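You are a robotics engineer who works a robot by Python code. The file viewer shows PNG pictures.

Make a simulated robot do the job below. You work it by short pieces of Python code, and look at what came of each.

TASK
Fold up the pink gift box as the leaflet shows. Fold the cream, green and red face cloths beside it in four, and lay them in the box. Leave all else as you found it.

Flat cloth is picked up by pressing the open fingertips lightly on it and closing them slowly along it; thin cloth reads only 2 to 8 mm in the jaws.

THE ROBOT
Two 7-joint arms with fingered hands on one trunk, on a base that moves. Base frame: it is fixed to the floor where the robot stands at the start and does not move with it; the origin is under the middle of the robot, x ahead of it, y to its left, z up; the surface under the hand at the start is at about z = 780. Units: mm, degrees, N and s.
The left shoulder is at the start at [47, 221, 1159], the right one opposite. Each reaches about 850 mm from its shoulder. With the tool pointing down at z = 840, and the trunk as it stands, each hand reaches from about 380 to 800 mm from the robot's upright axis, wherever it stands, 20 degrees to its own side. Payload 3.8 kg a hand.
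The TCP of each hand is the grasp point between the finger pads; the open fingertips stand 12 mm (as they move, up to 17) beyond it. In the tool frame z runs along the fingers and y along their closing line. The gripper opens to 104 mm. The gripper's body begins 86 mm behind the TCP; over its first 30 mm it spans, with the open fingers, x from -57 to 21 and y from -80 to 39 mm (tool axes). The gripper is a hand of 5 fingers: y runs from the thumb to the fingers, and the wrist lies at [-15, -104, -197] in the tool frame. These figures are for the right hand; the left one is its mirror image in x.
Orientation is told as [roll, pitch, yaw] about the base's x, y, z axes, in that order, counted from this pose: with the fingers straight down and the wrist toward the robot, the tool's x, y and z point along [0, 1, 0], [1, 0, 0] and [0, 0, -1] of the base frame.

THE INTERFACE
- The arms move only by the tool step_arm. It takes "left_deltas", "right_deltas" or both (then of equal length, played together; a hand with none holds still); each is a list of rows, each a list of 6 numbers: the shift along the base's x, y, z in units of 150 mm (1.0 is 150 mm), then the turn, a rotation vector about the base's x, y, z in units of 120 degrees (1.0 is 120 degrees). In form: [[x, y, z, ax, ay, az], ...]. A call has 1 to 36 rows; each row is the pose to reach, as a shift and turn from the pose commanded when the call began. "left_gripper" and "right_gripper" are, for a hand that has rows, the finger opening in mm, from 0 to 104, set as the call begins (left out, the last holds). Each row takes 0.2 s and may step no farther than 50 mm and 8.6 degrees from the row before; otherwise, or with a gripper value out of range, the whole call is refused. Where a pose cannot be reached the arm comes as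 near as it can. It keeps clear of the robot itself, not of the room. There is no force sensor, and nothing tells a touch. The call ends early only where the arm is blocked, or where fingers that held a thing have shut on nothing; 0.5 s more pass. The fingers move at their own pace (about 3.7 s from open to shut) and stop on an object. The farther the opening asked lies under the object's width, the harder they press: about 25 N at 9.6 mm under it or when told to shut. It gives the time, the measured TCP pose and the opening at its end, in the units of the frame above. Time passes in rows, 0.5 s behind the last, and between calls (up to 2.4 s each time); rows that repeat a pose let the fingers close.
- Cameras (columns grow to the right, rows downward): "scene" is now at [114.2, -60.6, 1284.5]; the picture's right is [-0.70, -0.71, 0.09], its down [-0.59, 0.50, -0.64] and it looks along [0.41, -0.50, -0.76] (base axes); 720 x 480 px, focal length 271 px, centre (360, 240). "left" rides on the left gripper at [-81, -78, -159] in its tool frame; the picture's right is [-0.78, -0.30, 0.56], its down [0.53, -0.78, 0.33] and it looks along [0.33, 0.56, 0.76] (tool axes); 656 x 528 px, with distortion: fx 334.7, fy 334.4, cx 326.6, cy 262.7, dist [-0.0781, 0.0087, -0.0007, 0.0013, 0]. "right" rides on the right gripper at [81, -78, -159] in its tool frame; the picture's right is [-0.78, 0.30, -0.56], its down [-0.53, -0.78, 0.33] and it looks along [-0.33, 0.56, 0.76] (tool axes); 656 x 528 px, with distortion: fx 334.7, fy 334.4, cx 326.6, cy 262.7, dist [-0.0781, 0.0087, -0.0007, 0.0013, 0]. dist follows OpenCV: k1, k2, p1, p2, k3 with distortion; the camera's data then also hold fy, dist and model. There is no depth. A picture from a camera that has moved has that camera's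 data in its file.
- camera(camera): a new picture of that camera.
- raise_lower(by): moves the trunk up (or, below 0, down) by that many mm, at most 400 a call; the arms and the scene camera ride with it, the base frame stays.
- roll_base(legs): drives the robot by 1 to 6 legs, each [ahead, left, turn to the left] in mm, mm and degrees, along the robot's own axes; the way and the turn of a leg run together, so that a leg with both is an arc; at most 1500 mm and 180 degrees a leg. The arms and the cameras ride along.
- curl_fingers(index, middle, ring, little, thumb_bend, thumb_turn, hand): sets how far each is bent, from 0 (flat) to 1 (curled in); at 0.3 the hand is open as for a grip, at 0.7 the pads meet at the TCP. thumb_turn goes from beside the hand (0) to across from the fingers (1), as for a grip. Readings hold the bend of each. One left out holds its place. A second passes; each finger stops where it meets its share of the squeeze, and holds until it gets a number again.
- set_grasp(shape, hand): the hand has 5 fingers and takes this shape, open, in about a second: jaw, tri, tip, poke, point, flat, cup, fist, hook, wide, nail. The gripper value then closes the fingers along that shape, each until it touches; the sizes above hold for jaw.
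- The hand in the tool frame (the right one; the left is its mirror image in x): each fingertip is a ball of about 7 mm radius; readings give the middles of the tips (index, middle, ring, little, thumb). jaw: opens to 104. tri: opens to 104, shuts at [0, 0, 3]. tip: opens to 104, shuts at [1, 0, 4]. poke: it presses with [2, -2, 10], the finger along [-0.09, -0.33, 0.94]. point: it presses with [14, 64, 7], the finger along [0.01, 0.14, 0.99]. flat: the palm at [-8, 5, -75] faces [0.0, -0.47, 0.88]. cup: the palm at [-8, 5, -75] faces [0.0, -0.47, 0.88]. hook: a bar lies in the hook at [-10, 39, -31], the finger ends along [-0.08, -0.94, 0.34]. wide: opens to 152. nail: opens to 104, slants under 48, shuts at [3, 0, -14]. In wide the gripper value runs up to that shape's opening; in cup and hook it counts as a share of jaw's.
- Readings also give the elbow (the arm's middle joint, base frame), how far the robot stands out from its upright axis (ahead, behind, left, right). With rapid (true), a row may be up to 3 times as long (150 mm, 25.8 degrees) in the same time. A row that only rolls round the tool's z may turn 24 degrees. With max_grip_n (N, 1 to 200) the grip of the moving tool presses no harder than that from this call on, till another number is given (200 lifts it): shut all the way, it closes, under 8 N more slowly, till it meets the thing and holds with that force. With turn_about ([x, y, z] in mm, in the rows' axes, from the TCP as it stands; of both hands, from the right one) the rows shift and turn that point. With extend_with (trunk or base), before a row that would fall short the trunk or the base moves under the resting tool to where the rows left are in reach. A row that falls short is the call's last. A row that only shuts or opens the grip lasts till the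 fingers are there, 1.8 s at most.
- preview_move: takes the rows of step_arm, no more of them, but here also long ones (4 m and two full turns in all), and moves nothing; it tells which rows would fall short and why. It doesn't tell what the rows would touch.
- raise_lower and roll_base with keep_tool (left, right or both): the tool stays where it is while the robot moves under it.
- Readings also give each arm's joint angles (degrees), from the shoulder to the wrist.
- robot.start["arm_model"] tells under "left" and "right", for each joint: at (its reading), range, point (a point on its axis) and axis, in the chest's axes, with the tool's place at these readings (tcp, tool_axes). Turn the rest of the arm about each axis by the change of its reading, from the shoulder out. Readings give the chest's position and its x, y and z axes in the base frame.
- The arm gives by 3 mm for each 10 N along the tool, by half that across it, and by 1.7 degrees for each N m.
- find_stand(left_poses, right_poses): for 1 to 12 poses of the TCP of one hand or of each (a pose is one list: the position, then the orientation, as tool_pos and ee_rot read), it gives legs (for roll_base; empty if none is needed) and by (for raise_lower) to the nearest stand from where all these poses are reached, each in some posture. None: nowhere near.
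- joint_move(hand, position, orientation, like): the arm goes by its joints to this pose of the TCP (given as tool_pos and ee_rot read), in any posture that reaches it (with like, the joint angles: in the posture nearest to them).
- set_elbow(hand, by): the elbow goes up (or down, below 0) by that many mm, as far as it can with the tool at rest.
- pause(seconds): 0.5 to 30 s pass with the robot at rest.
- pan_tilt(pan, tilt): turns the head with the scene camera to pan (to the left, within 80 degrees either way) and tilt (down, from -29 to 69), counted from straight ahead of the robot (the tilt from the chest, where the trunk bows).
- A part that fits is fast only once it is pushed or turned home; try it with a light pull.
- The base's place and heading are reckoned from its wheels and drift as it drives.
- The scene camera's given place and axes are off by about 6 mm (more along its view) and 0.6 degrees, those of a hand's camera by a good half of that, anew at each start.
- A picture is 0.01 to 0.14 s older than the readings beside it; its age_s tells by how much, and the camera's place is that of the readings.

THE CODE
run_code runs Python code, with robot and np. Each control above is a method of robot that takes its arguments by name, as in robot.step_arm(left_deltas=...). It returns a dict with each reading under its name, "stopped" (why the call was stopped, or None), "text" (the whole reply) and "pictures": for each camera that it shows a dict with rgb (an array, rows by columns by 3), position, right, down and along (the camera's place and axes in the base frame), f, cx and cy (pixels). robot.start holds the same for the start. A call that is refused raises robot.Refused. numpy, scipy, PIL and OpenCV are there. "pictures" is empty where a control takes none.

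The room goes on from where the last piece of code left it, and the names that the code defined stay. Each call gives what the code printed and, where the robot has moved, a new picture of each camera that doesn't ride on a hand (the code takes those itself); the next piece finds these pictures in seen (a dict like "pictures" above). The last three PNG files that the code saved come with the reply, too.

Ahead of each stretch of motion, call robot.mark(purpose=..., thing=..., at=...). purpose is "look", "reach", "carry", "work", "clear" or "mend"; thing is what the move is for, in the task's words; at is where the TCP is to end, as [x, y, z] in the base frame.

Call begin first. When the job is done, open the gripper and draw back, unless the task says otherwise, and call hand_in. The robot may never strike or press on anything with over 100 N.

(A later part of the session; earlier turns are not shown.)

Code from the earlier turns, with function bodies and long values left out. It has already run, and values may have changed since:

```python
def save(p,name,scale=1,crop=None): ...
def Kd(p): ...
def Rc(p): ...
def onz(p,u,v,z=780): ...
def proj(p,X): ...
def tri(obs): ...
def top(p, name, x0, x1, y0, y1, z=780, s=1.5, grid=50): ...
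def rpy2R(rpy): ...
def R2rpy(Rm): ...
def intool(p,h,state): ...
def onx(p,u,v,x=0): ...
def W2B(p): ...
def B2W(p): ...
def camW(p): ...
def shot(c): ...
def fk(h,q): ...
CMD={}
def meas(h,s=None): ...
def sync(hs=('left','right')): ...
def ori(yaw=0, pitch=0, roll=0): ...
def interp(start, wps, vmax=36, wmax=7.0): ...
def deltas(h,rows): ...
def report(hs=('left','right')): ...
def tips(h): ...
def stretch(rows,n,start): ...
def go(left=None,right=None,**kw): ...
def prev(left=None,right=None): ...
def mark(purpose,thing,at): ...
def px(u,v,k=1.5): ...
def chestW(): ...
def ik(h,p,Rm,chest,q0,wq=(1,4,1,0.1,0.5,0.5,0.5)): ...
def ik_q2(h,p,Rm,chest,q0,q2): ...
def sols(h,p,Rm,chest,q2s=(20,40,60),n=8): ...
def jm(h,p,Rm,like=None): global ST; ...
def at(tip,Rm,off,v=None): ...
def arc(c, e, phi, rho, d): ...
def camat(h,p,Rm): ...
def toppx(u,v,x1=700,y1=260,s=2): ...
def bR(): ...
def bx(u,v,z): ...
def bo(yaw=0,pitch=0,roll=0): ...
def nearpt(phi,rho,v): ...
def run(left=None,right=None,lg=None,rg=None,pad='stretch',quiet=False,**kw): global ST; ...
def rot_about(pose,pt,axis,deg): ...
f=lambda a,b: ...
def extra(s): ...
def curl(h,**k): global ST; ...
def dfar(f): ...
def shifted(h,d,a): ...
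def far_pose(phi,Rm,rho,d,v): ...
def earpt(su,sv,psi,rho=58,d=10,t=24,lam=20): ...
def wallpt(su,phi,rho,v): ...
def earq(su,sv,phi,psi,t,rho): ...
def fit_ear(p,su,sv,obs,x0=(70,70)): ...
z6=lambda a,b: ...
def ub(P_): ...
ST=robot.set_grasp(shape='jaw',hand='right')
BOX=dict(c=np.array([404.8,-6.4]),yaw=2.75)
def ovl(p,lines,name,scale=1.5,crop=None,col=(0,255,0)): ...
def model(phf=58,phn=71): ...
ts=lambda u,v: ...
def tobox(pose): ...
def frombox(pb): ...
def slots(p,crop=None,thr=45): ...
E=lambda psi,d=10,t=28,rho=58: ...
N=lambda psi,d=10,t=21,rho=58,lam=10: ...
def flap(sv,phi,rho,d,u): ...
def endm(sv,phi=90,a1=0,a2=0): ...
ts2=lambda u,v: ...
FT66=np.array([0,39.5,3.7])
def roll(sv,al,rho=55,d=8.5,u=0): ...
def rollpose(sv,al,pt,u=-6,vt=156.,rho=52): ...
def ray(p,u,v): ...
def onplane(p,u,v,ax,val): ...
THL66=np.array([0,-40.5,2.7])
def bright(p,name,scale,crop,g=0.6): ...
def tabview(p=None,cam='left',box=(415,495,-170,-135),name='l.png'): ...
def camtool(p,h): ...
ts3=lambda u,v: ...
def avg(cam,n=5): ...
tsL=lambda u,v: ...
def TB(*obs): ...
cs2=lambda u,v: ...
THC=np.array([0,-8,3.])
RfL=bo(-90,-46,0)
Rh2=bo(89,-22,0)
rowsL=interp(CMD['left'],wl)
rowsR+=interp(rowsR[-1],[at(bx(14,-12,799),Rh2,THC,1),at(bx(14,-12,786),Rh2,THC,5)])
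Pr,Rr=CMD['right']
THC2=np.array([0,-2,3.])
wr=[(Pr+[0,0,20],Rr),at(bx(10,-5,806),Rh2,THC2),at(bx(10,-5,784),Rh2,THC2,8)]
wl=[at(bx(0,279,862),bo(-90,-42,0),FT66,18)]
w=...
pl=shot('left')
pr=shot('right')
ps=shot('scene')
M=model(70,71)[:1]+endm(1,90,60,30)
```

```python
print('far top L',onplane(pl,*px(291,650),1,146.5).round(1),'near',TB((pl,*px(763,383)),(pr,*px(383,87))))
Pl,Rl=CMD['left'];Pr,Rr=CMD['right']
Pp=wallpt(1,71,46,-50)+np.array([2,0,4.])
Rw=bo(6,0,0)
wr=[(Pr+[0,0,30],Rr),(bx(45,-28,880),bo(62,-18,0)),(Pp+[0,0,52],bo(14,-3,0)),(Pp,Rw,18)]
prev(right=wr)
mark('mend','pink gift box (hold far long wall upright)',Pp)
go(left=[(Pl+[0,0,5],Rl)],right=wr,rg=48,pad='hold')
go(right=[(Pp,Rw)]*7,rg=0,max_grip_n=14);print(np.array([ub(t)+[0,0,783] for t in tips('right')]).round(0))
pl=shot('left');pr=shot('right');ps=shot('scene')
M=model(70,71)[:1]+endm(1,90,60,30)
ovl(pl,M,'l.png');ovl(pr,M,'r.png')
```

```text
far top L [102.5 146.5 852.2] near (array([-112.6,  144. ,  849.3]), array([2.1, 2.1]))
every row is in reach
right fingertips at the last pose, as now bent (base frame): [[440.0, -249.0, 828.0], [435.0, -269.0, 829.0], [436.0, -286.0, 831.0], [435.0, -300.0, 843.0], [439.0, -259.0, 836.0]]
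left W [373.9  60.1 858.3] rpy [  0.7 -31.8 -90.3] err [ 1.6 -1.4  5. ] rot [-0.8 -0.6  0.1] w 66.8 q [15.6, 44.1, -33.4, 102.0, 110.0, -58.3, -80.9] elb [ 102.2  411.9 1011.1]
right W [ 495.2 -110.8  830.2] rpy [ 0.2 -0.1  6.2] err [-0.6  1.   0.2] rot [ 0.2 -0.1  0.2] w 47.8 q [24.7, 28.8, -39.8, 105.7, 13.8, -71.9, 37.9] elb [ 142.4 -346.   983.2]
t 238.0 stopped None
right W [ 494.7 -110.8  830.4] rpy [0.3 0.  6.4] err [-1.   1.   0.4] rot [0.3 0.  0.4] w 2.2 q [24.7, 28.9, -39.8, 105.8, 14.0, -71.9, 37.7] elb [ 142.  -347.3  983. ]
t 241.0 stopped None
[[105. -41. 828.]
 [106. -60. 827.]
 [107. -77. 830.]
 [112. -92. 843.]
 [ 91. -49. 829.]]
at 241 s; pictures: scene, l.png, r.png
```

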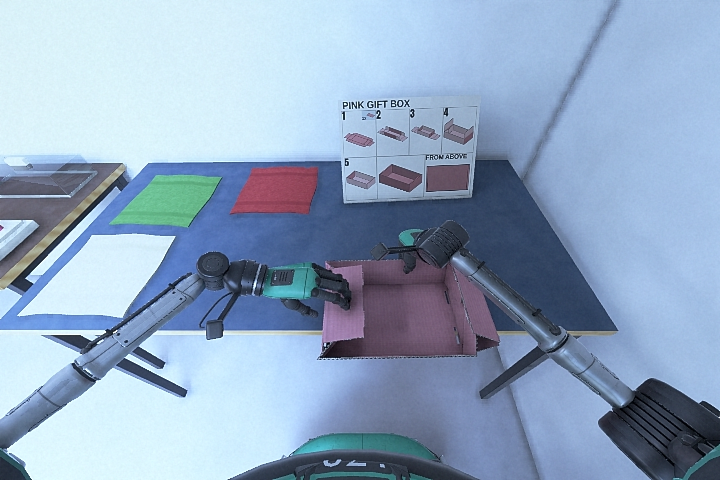

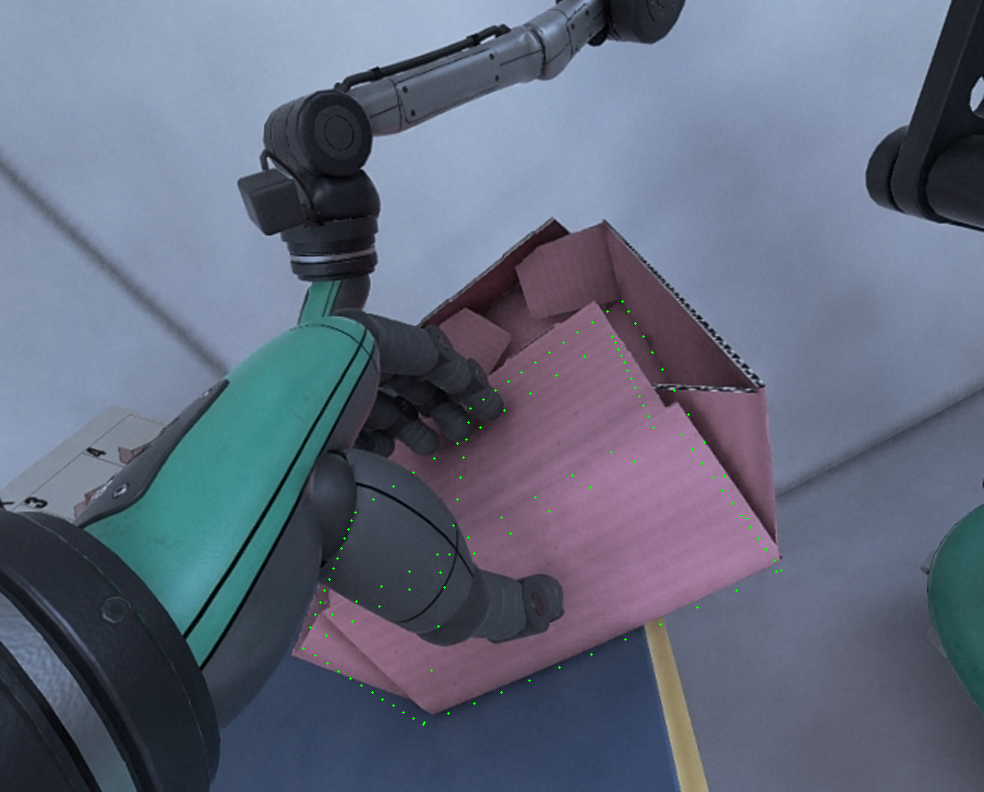

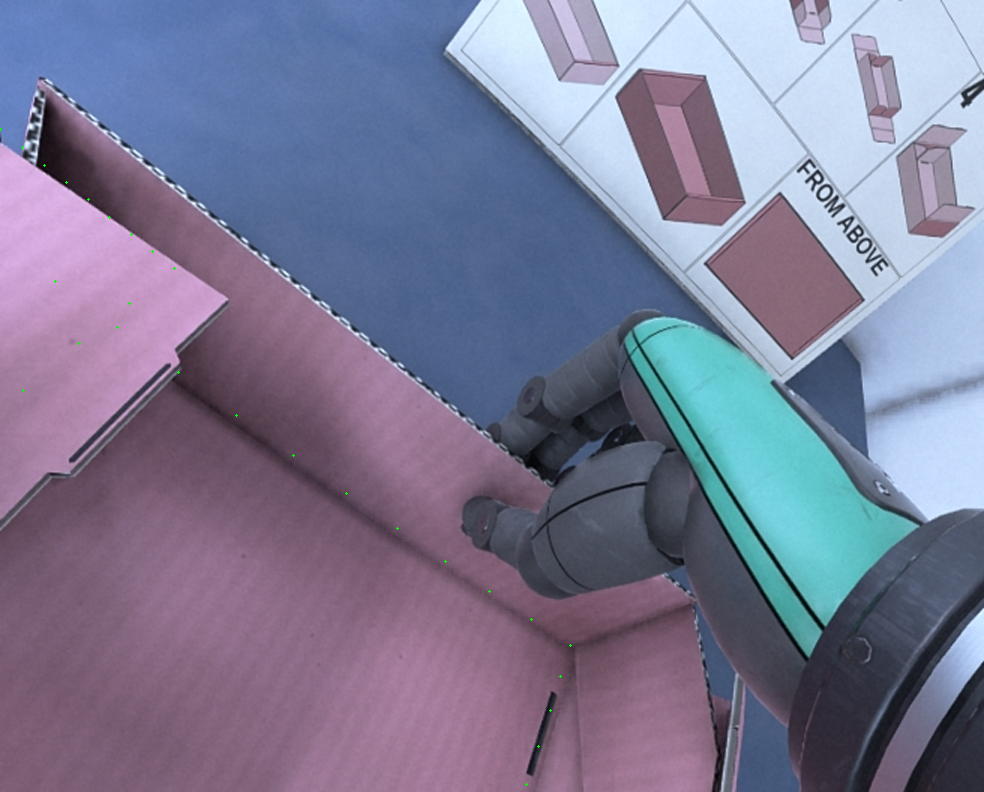

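```python
BOX['c']=np.array([392.3,-63.0]);BOX['yaw']=0.0
wl=[at(roll(1,al,57,u=u),bo(-90,pt,0),FT66,30) for al,u,pt in ((62,-18,-34),(40,-14,-36),(18,-10,-38),(0,-8,-40))]+[at(flap(1,81,131,9,-8),bo(-90,-41,0),FT66,30)]
hb=rot_about(CMD['right'],bx(86.5,0,782.5),(0,1,0),-15)
rowsL=interp(CMD['left'],wl)
Pr,Rr=CMD['right']
rowsR=[(Pr+[0,0,-1],Rr),(Pr+[0,0,-1.5],Rr)]+interp((Pr+[0,0,-1.5],Rr),[(hb[0]+[0,0,-3],hb[1],3)])
print(len(rowsL),len(rowsR))
mark('mend','pink gift box (hold far long wall upright)',hb[0])
run(left=rowsL,right=rowsR,pad='hold');print(np.array([ub(t)+[0,0,783] for t in tips('right')]).round(0))
pl=shot('left');pr=shot('right');ps=shot('scene')
for o in slots(pr,thr=50): print('r',o[0].round(1),np.round(o[1:],1))
M=model(90,71)[:1]+model(90,71)[-2:]+endm(1,78,4,4)
ovl(pl,M,'l.png');ovl(pr,M,'r.png');ovl(ps,M,'s.png',3,(220,220,520,380))
```

```text
5 7
left W [384.3 147.1 887.1] rpy [  0.2 -41.  -90.3] err [0.  0.5 0.2] rot [-0.  -0.2 -0.2] w 66.4 q [11.1, 48.7, -22.0, 93.6, 127.6, -71.5, -93.6] elb [  85.9  433.  1026.9]
right W [ 483.3 -111.2  832.7] rpy [ -1.5 -15.1   6.5] err [0.4 0.6 2.9] rot [ 0.1 -0.2  0.3] w 2.9 q [14.3, 32.8, -40.7, 113.7, -5.1, -59.8, 47.1] elb [  94.6 -363.5  976. ]
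t 243.0 stopped None
[[ 95. -41. 831.]
 [ 95. -58. 832.]
 [ 95. -76. 833.]
 [ 97. -90. 847.]
 [ 81. -49. 828.]]
r [ 803.9 -293.5] [22.2  3.9 52.2]
r [ 701.  -304.1] [ 26.7   4.1 -42.4]
r [ 519.8 -198.5] [34.1  7.  61.4]
r [ 437.3 -208.9] [34.8  3.3  0. ]
at 243 s; pictures: scene, l.png, r.png, s.png
```

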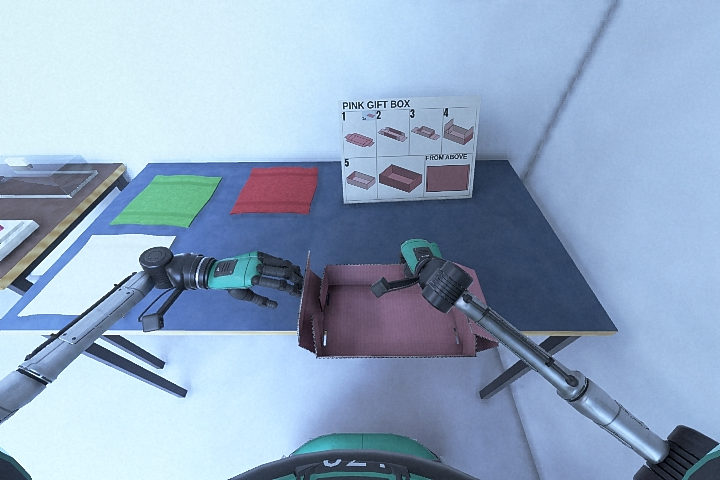

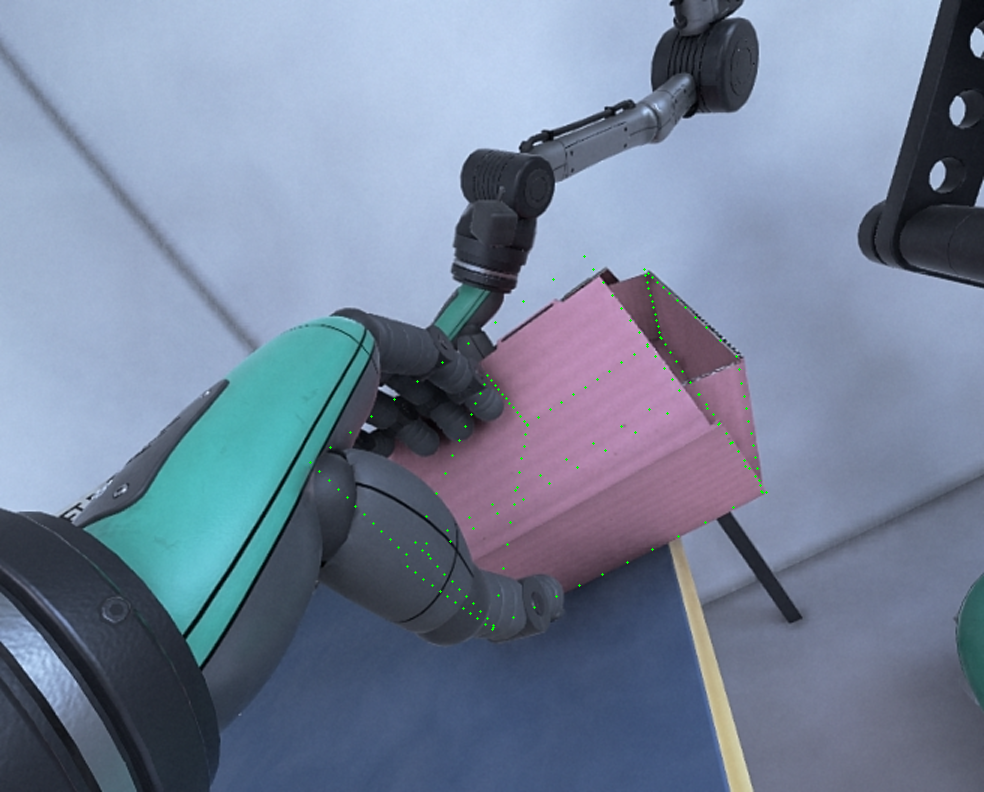

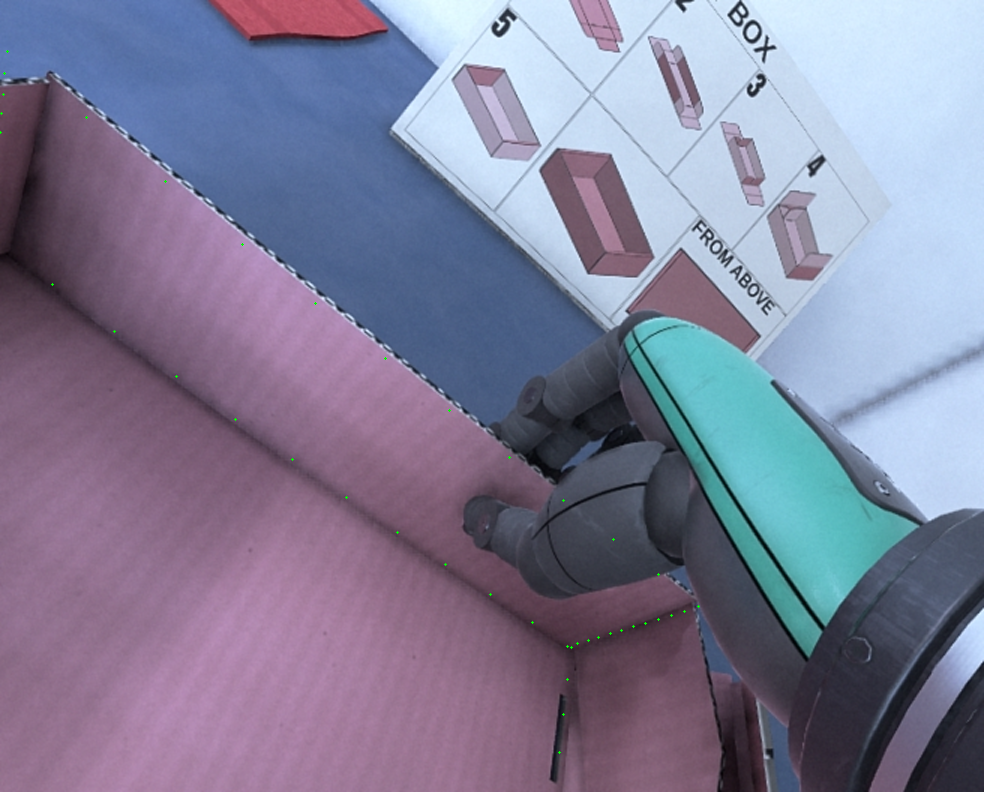

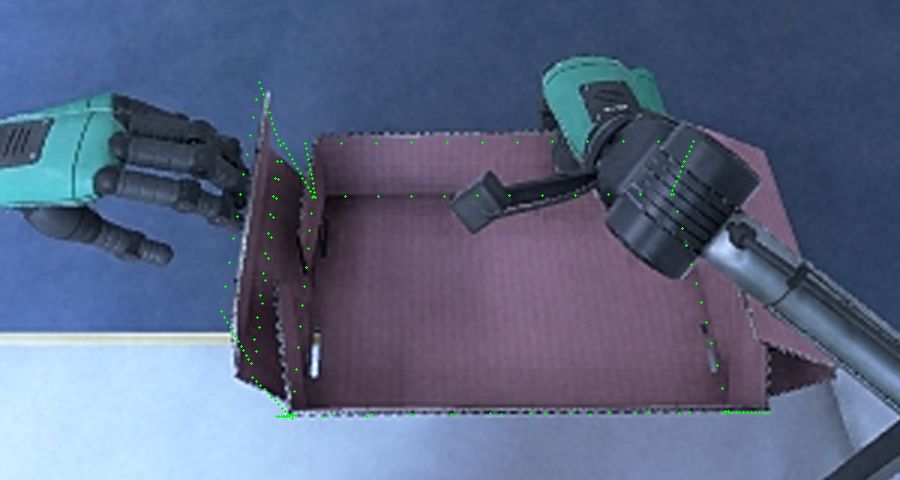

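```python
BOX['c']=np.array([392.3,-64.0])
hb=rot_about(CMD['right'],bx(86.5,0,782.5),(0,1,0),-3)
w=[at(flap(1,88,130,9,-6),bo(-90,-42,0),FT66,30)]
w+=[at(roll(1,al,57,u=u),bo(-90,pt,0),FT66,16) for al,u,pt in ((15,-6,-43),(30,-8,-44),(45,-11,-44),(60,-14,-41),(75,-17,-35),(90,-20,-31))]
mark('work','pink gift box (left inner wall)',w[-1][0])
go(left=w,right=[(hb[0]+[0,0,-1],hb[1])],pad='hold');print(np.array([ub(t)+[0,0,783] for t in tips('left')]).round(0))
pl=shot('left');pr=shot('right');ps=shot('scene')
M=model(90,80)[:1]+model(90,80)[-2:]+endm(1,90,60,30)
ovl(pl,M,'l.png');ovl(pr,M,'r.png');ovl(ps,M,'s.png',3,(220,220,520,380))
```

```text
left W [372.9  59.1 850.2] rpy [  0.5 -31.2 -90.2] err [ 0.6 -0.1  1.9] rot [-0.2 -0.4  0.1] w 67.2 q [16.2, 44.2, -34.9, 101.1, 109.9, -57.6, -81.4] elb [ 104.4  411.6 1011.9]
right W [ 481. -111.  833.] rpy [ -1.8 -18.1   6.7] err [0.5 0.8 4.1] rot [ 0.2 -0.2  0.4] w 2.9 q [12.1, 33.2, -40.6, 114.6, -9.6, -57.3, 49.2] elb [  84.9 -365.5  973.9]
t 245.2 stopped None
[[-26.  86. 868.]
 [ -8.  87. 869.]
 [  9.  89. 871.]
 [ 22.  93. 883.]
 [-19. 156. 826.]]
at 245 s; pictures: scene, l.png, r.png, s.png
```

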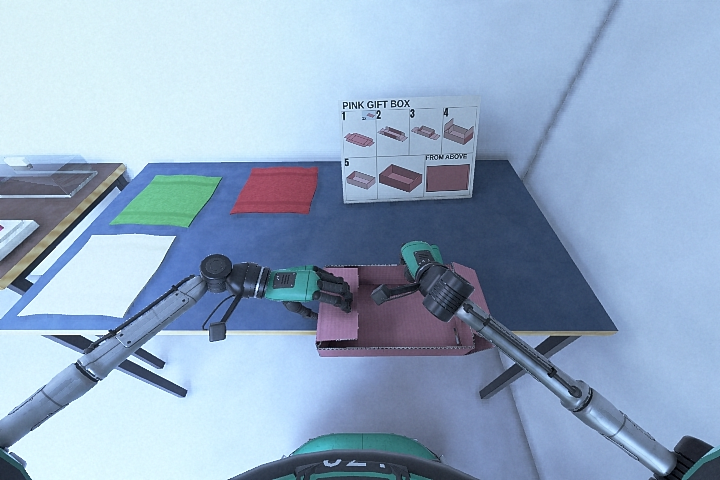

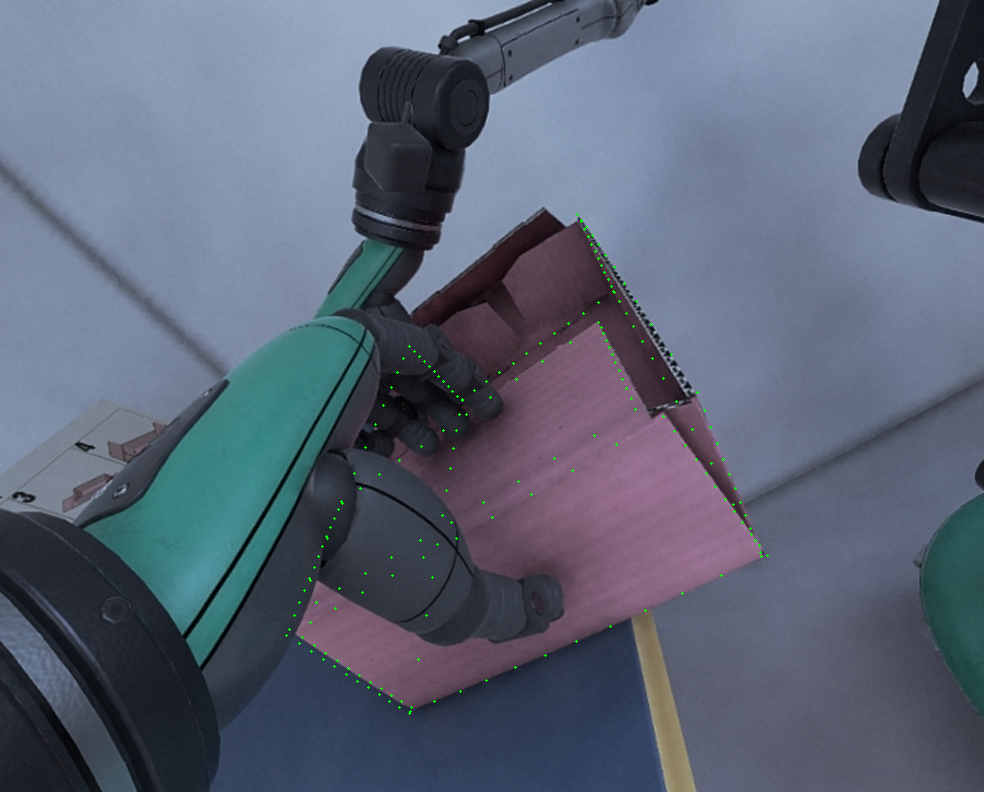

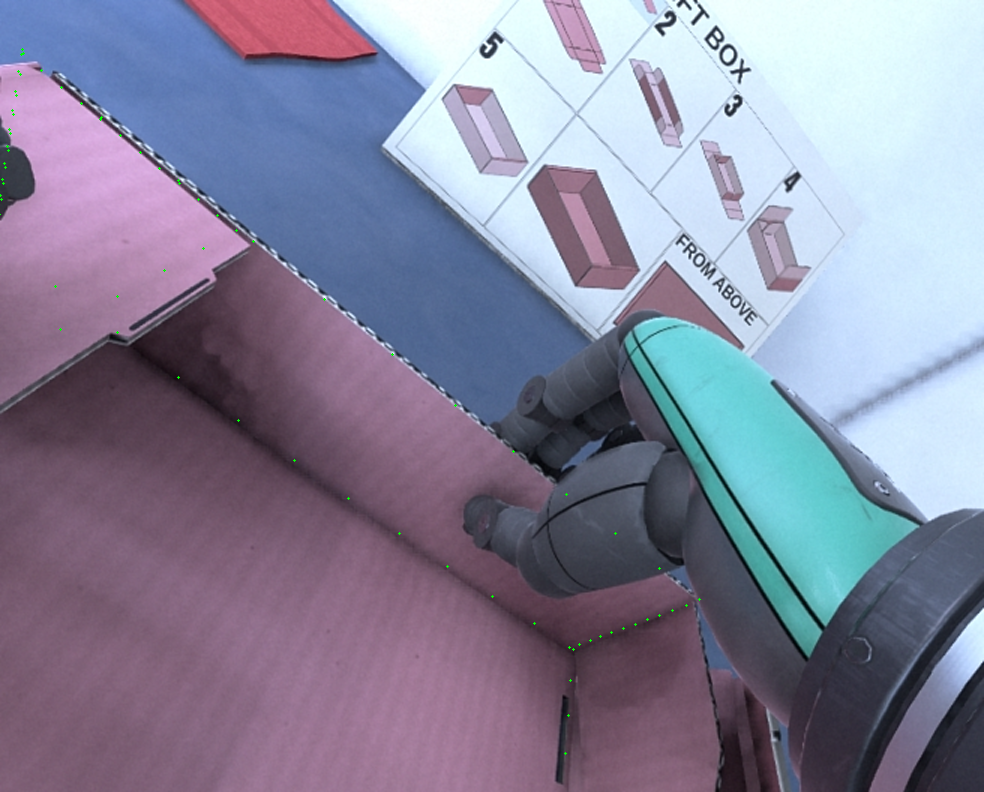

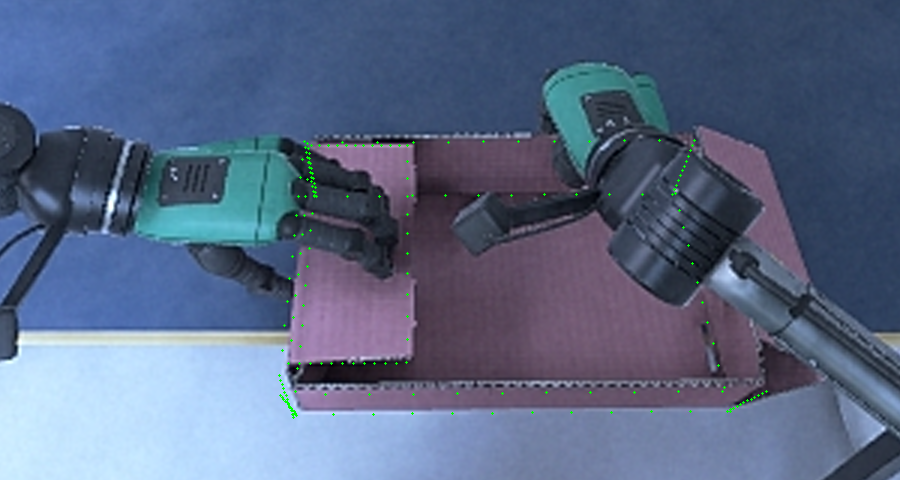

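```python
w=[]
for al,pt,rho,u in ((101,-28,52,-21),(113,-25,52,-22),(125,-21,53,-23),(135,-18,54,-24),(143,-15,55,-25),(151,-12,56,-26),(159,-9,58,-26),(166,-7,60,-26),(172,-5,61,-26),(177,-4,61,-26),(180,-3,61,-26),(180,-3,61,-26),(180,-3,61,-26),(180,-3,61,-26)):
    x,sep=rollpose(1,al,pt,u=u,vt=155.5-2*(al>170),rho=rho);w.append(x)
mark('work','pink gift box (left inner wall)',w[-1][0])
try: go(left=w,lg=0,max_grip_n=28)
except RuntimeError as e: print(e)
report(['right']);print(np.array([ub(t)+[0,0,783] for t in tips('left')]).round(1))
pl=shot('left');pr=shot('right');ps=shot('scene')
M=model(90,85)[:1]+model(90,85)[-2:]+endm(1,90,90,90)
ovl(pl,M,'l.png');ovl(pr,M,'r.png');ovl(ps,M,'s.png',3,(220,220,520,380))
```

```text
TEXT: stopped in row 8 (left hand): the arm was blocked; the commanded pose is now the measured one
STOPPED stopped in row 8 (left hand): the arm was blocked; the commanded pose is now the measured one
left W [373.8  63.9 834.8] rpy [  2.3 -16.5 -90.4] err [  7.5 -15.5  35.6] rot [-13.5  -2.2  -0. ] w 61.4 q [22.3, 47.0, -42.3, 107.0, 92.1, -55.3, -65.3] elb [ 121.9  419.2 1026.1]
t 247.2 stopped stopped in row 8 (left hand): the arm was blocked; the commanded pose is now the measured one
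stopped
right W [ 481.6 -111.1  833.5] rpy [ -1.6 -18.    6.9] err [1.2 0.7 4.6] rot [ 0.3 -0.1  0.7] w 1.0 q [12.2, 33.5, -40.6, 114.8, -8.9, -57.1, 48.9] elb [  85.3 -367.5  974.1]
t 247.2 stopped stopped in row 8 (left hand): the arm was blocked; the commanded pose is now the measured one
[[-24.3  92.1 841.4]
 [ -7.8  91.3 842.6]
 [  8.5  92.3 845.9]
 [ 23.6  93.5 859.3]
 [-18.6 164.  821.2]]
at 247 s; pictures: scene, l.png, r.png, s.png
```

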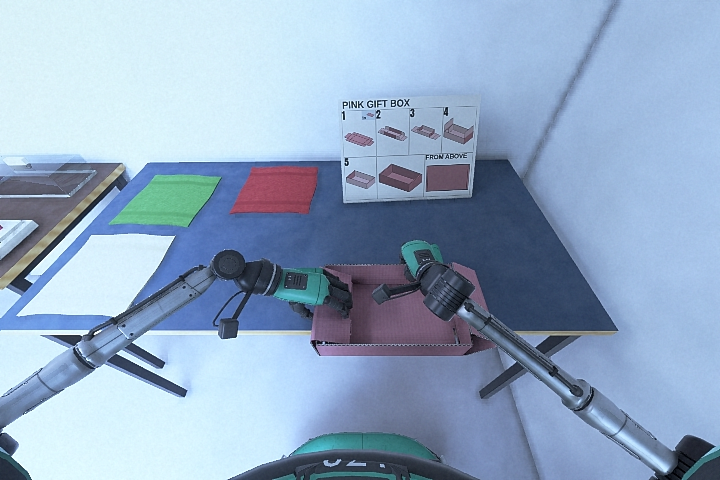

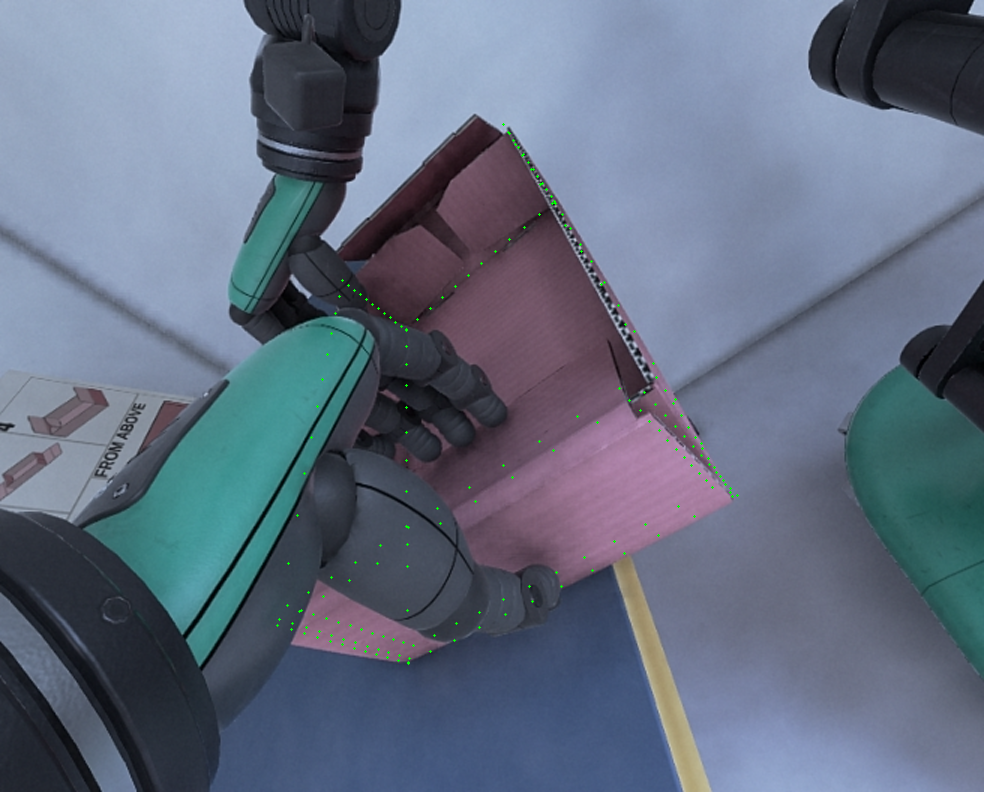

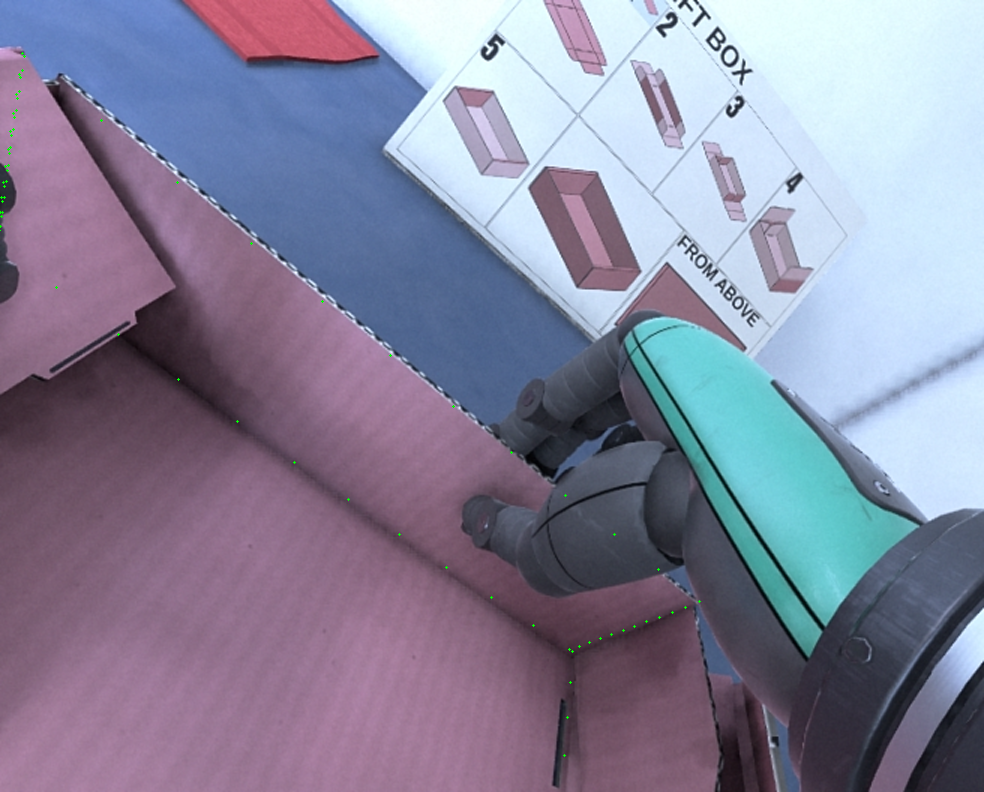

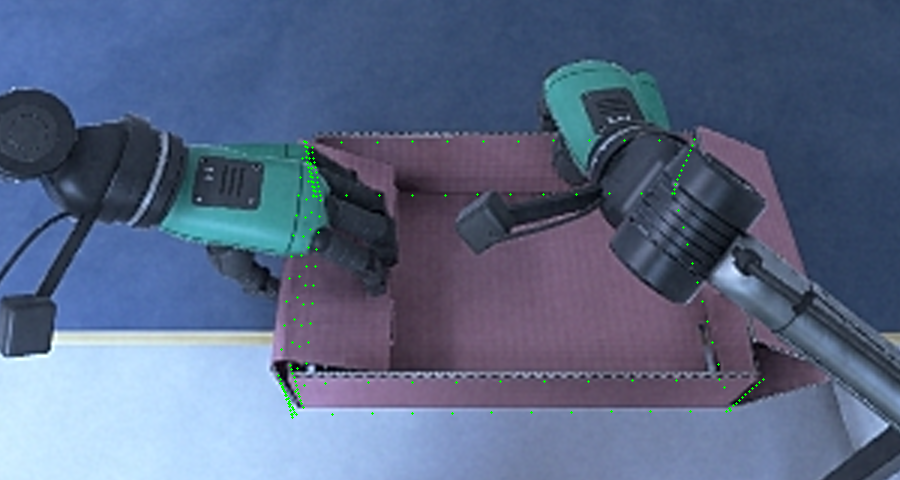

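```python
print(ST['text'][:700])
r_=robot.camera(camera='left');print({k:r_[k] for k in r_ if k not in('pictures','text')}.keys())
pl=avg('left',3);pr=avg('right',3)
for q in [(22,50),(175,288),(62,78),(45,83)]: print('r',q,onplane(pr,*px(*q),0,82 if q[0] in(22,175) else 86.5).round(1))
for q,u_ in [((650,410),-88),((628,402),-82),((608,340),-82),((733,496),-88)]: print('l',q,onplane(pl,*px(*q),0,u_).round(1),onplane(pl,*px(*q),2,857).round(1))
save(pl,'l.png',6,(350,200,510,350));save(pr,'r.png',5,(0,10,180,270))
```

```text
time_s: 247.2
left_tool_pos: [375.5, -53.4, 834.8]
left_ee_rot: [2.3, -16.5, -108.2]
left_gripper_width: 61.4
left_shape: jaw
left_bend: [0.47, 0.47, 0.47, 0.46, 0.45, 0.99]
left_fingertips: [[-5.7, 36.3, 3.6], [10.8, 37.3, 3.3], [27.2, 37.2, 0.5], [42.8, 39.7, -12.1], [-0.5, -38.4, 2.8]]
left_joint angles: [22.3, 47.0, -42.3, 107.0, 92.1, -55.3, -65.3]
left_elbow: [244.2, 361.9, 1026.1]
right_tool_pos: [424.6, -253.0, 833.5]
right_ee_rot: [-1.6, -18.0, -10.9]
right_gripper_width: 1.0
right_shape: jaw
right_bend: [0.71, 0.71, 0.71, 0.71, 0.67, 1.0]
right_fingertips: [[7.1, 4.7, 3.7], [-10.3, 2.4, 3.3], [-28.8, 1.0, 0.8], [-41.4, 4.7, -12.8], [1.5, -10.5, 2.0]]
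right_joint angles: [12.2, 33.5
dict_keys(['stopped', 'taken'])
r (22, 50) [ 82.  142.4 861.3]
r (175, 288) [ 82.   79.2 826.1]
r (62, 78) [ 86.5 133.4 859.2]
r (45, 83) [ 86.5 138.1 854. ]
l (650, 410) [-88.  159.4 861.1] [-87.3 155.8 857. ]
l (628, 402) [-82.  144.9 852.6] [-82.9 149.  857. ]
l (608, 340) [-82.   96.  835.2] [-86.  121.9 857. ]
l (733, 496) [-88.  154.7 794.7] [-94.5 189.1 857. ]
at 247 s; pictures: l.png, r.png
```

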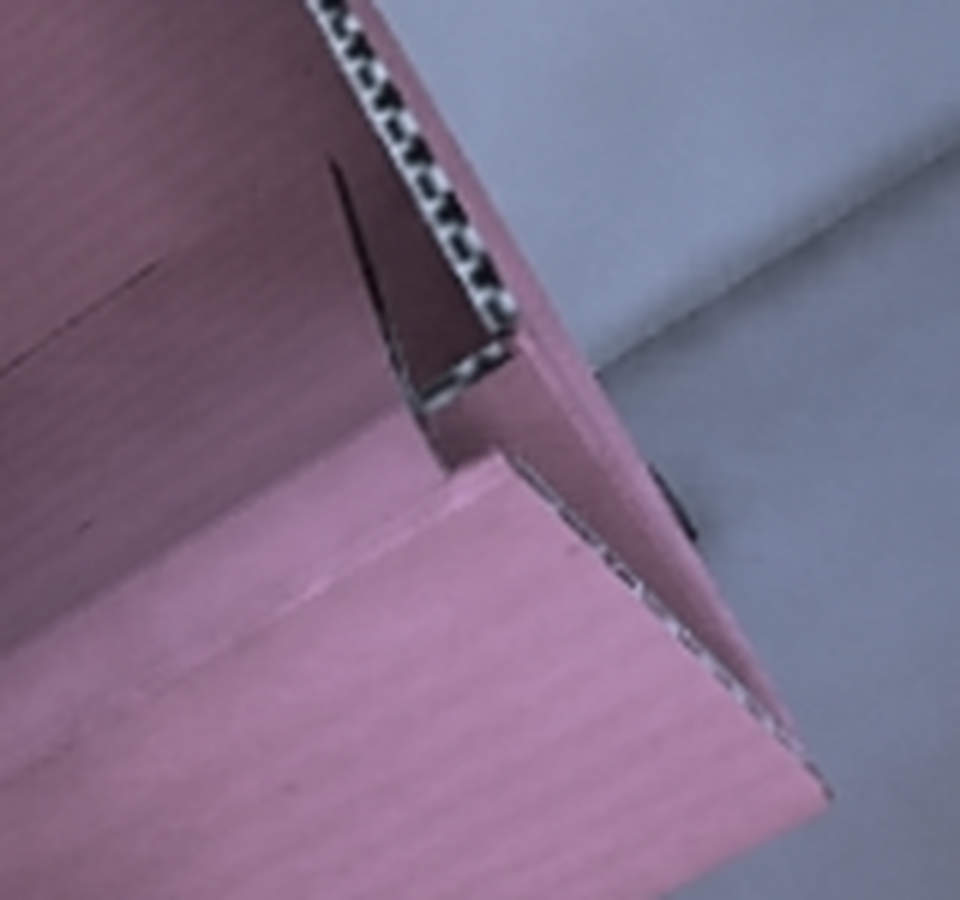

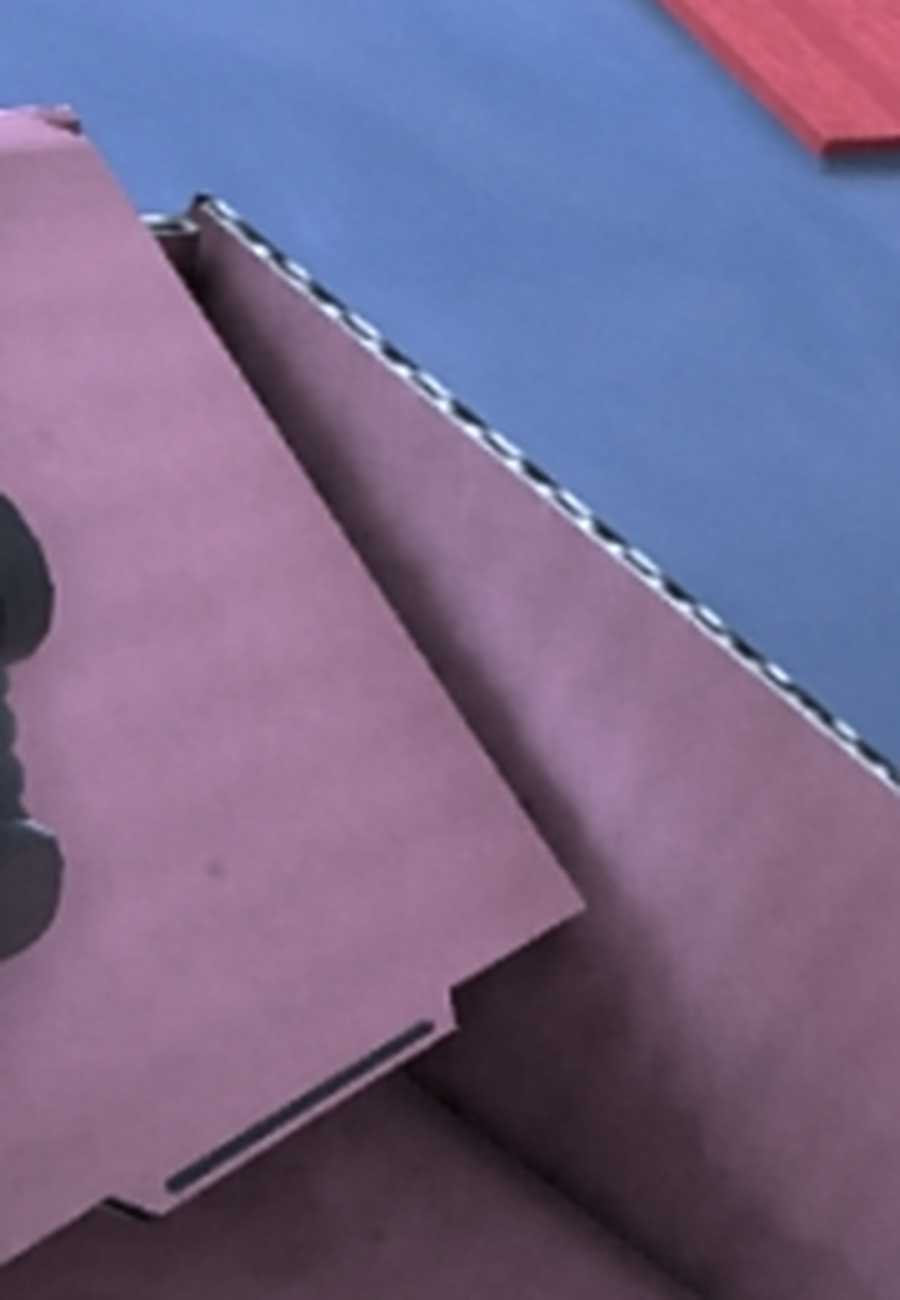

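```python
def thumbpose(sv,pt,sep,zf,u,vt=155.5):
    Rm=bo(-90*sv,pt,0);zt=zf-sep*np.sin(np.radians(-pt))
    return at(bx(u,sv*vt,zt),Rm,(0,-sep/2,3.2),40)
w=[thumbpose(1,-21,75,851,-21),thumbpose(1,-21,73,846,-22,154),thumbpose(1,-20,69,838,-23,154),thumbpose(1,-18,64,830,-24,154.5),thumbpose(1,-15,59,823,-25,154.5)]
mark('mend','pink gift box (left inner wall)',w[-1][0])
try: go(left=w,lg=43,max_grip_n=12)
except RuntimeError as e: print(e)
report(['right']);print(np.array([ub(t)+[0,0,783] for t in tips('left')]).round(1))
pl=shot('left');pr=shot('right');ps=shot('scene')
save(pl,'l.png',1.5);save(pr,'r.png',1.5)
```

```text
left W [367.3  64.6 819.1] rpy [ -0.  -14.2 -89.9] err [0.  1.8 0.6] rot [0.8 0.  0.1] w 42.6 q [23.0, 45.9, -44.1, 105.4, 89.8, -56.4, -63.3] elb [ 124.2  414.8 1024. ]
t 248.8 stopped None
right W [ 481.6 -111.4  833.2] rpy [ -1.7 -17.9   6.9] err [1.2 0.4 4.3] rot [0.2 0.  0.7] w 2.0 q [12.2, 33.5, -40.6, 114.7, -9.0, -57.1, 48.9] elb [  85.5 -367.4  975.2]
t 248.8 stopped None
[[-31.2  99.  822.7]
 [-13.4  98.1 822.8]
 [  3.9 102.  825.9]
 [ 16.9 105.3 837.5]
 [-25.4 153.8 809. ]]
at 249 s; pictures: scene, l.png, r.png
```

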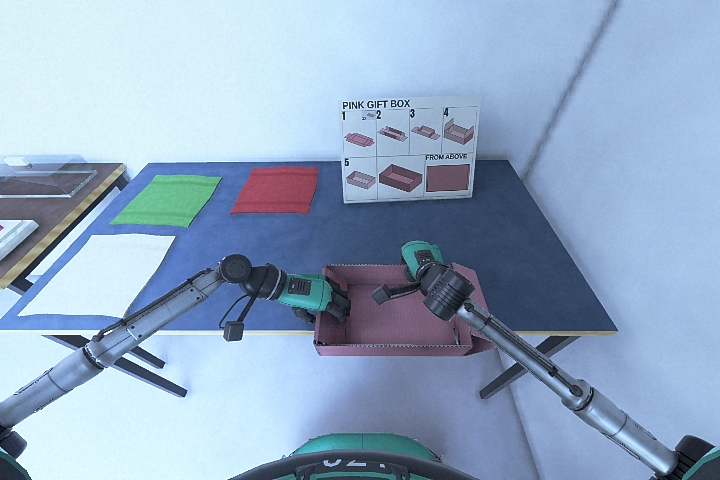

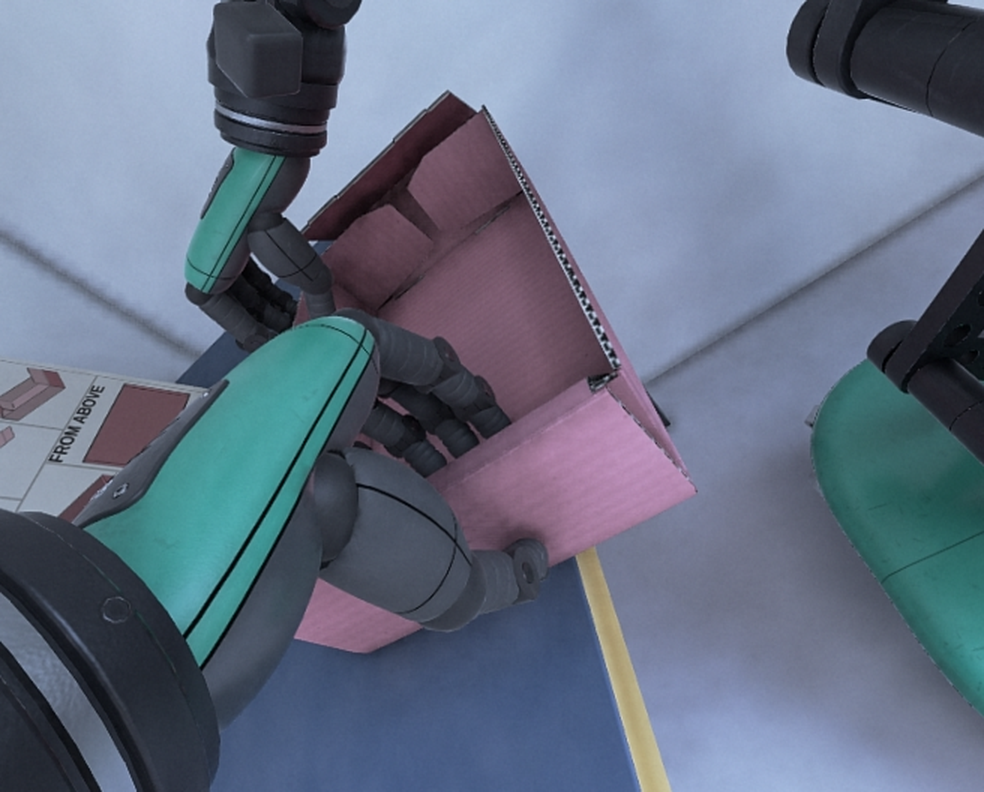

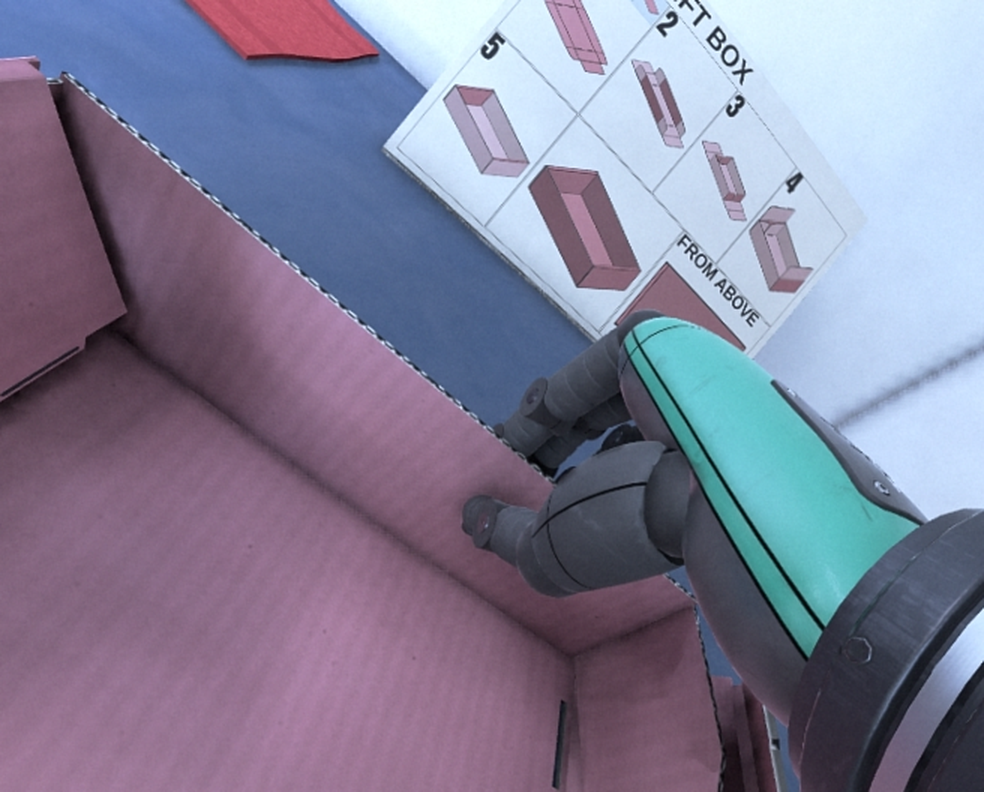

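```python
w=[]
for al,pt,rho in ((150,-12,55),(157,-10,57),(163,-8,59),(169,-6,60),(174,-4,61),(178,-3,61),(180,-3,61),(180,-3,61),(180,-3,61)):
    x,sep=rollpose(1,al,pt,u=-25,vt=153.5,rho=rho);w.append((x[0]+[0,-1.5,0],x[1]))
mark('work','pink gift box (left inner wall, tabs into slots)',w[-1][0])
try: go(left=w,lg=0,max_grip_n=22)
except RuntimeError as e: print(e)
report(['right']);print(np.array([ub(t)+[0,0,783] for t in tips('left')]).round(1))
pl=shot('left');pr=shot('right');ps=shot('scene')
save(pl,'l.png',3,(300,150,510,380));bright(pr,'r.png',4,(0,10,180,270));save(ps,'s.png',5,(290,240,420,370))
```

```text
left W [368.   73.7 807.4] rpy [  0.1  -3.1 -90.3] err [ 0.7 -4.2  8.2] rot [-0.1 -0.1 -0.3] w 25.5 q [28.0, 45.0, -49.2, 106.7, 77.8, -61.1, -52.7] elb [ 141.1  410.9 1028. ]
t 251.1 stopped None
right W [ 481.1 -112.   833.5] rpy [ -1.7 -18.    6.9] err [ 0.6 -0.2  4.6] rot [ 0.2 -0.1  0.7] w 2.3 q [12.2, 33.4, -40.6, 114.6, -9.0, -57.1, 48.9] elb [  85.  -366.6  975. ]
t 251.1 stopped None
[[-30.5 118.7 804.8]
 [-13.2 118.1 805.2]
 [  3.7 117.5 808.8]
 [ 17.8 120.4 820.7]
 [-25.3 151.3 805.6]]
at 251 s; pictures: scene, l.png, r.png, s.png
```

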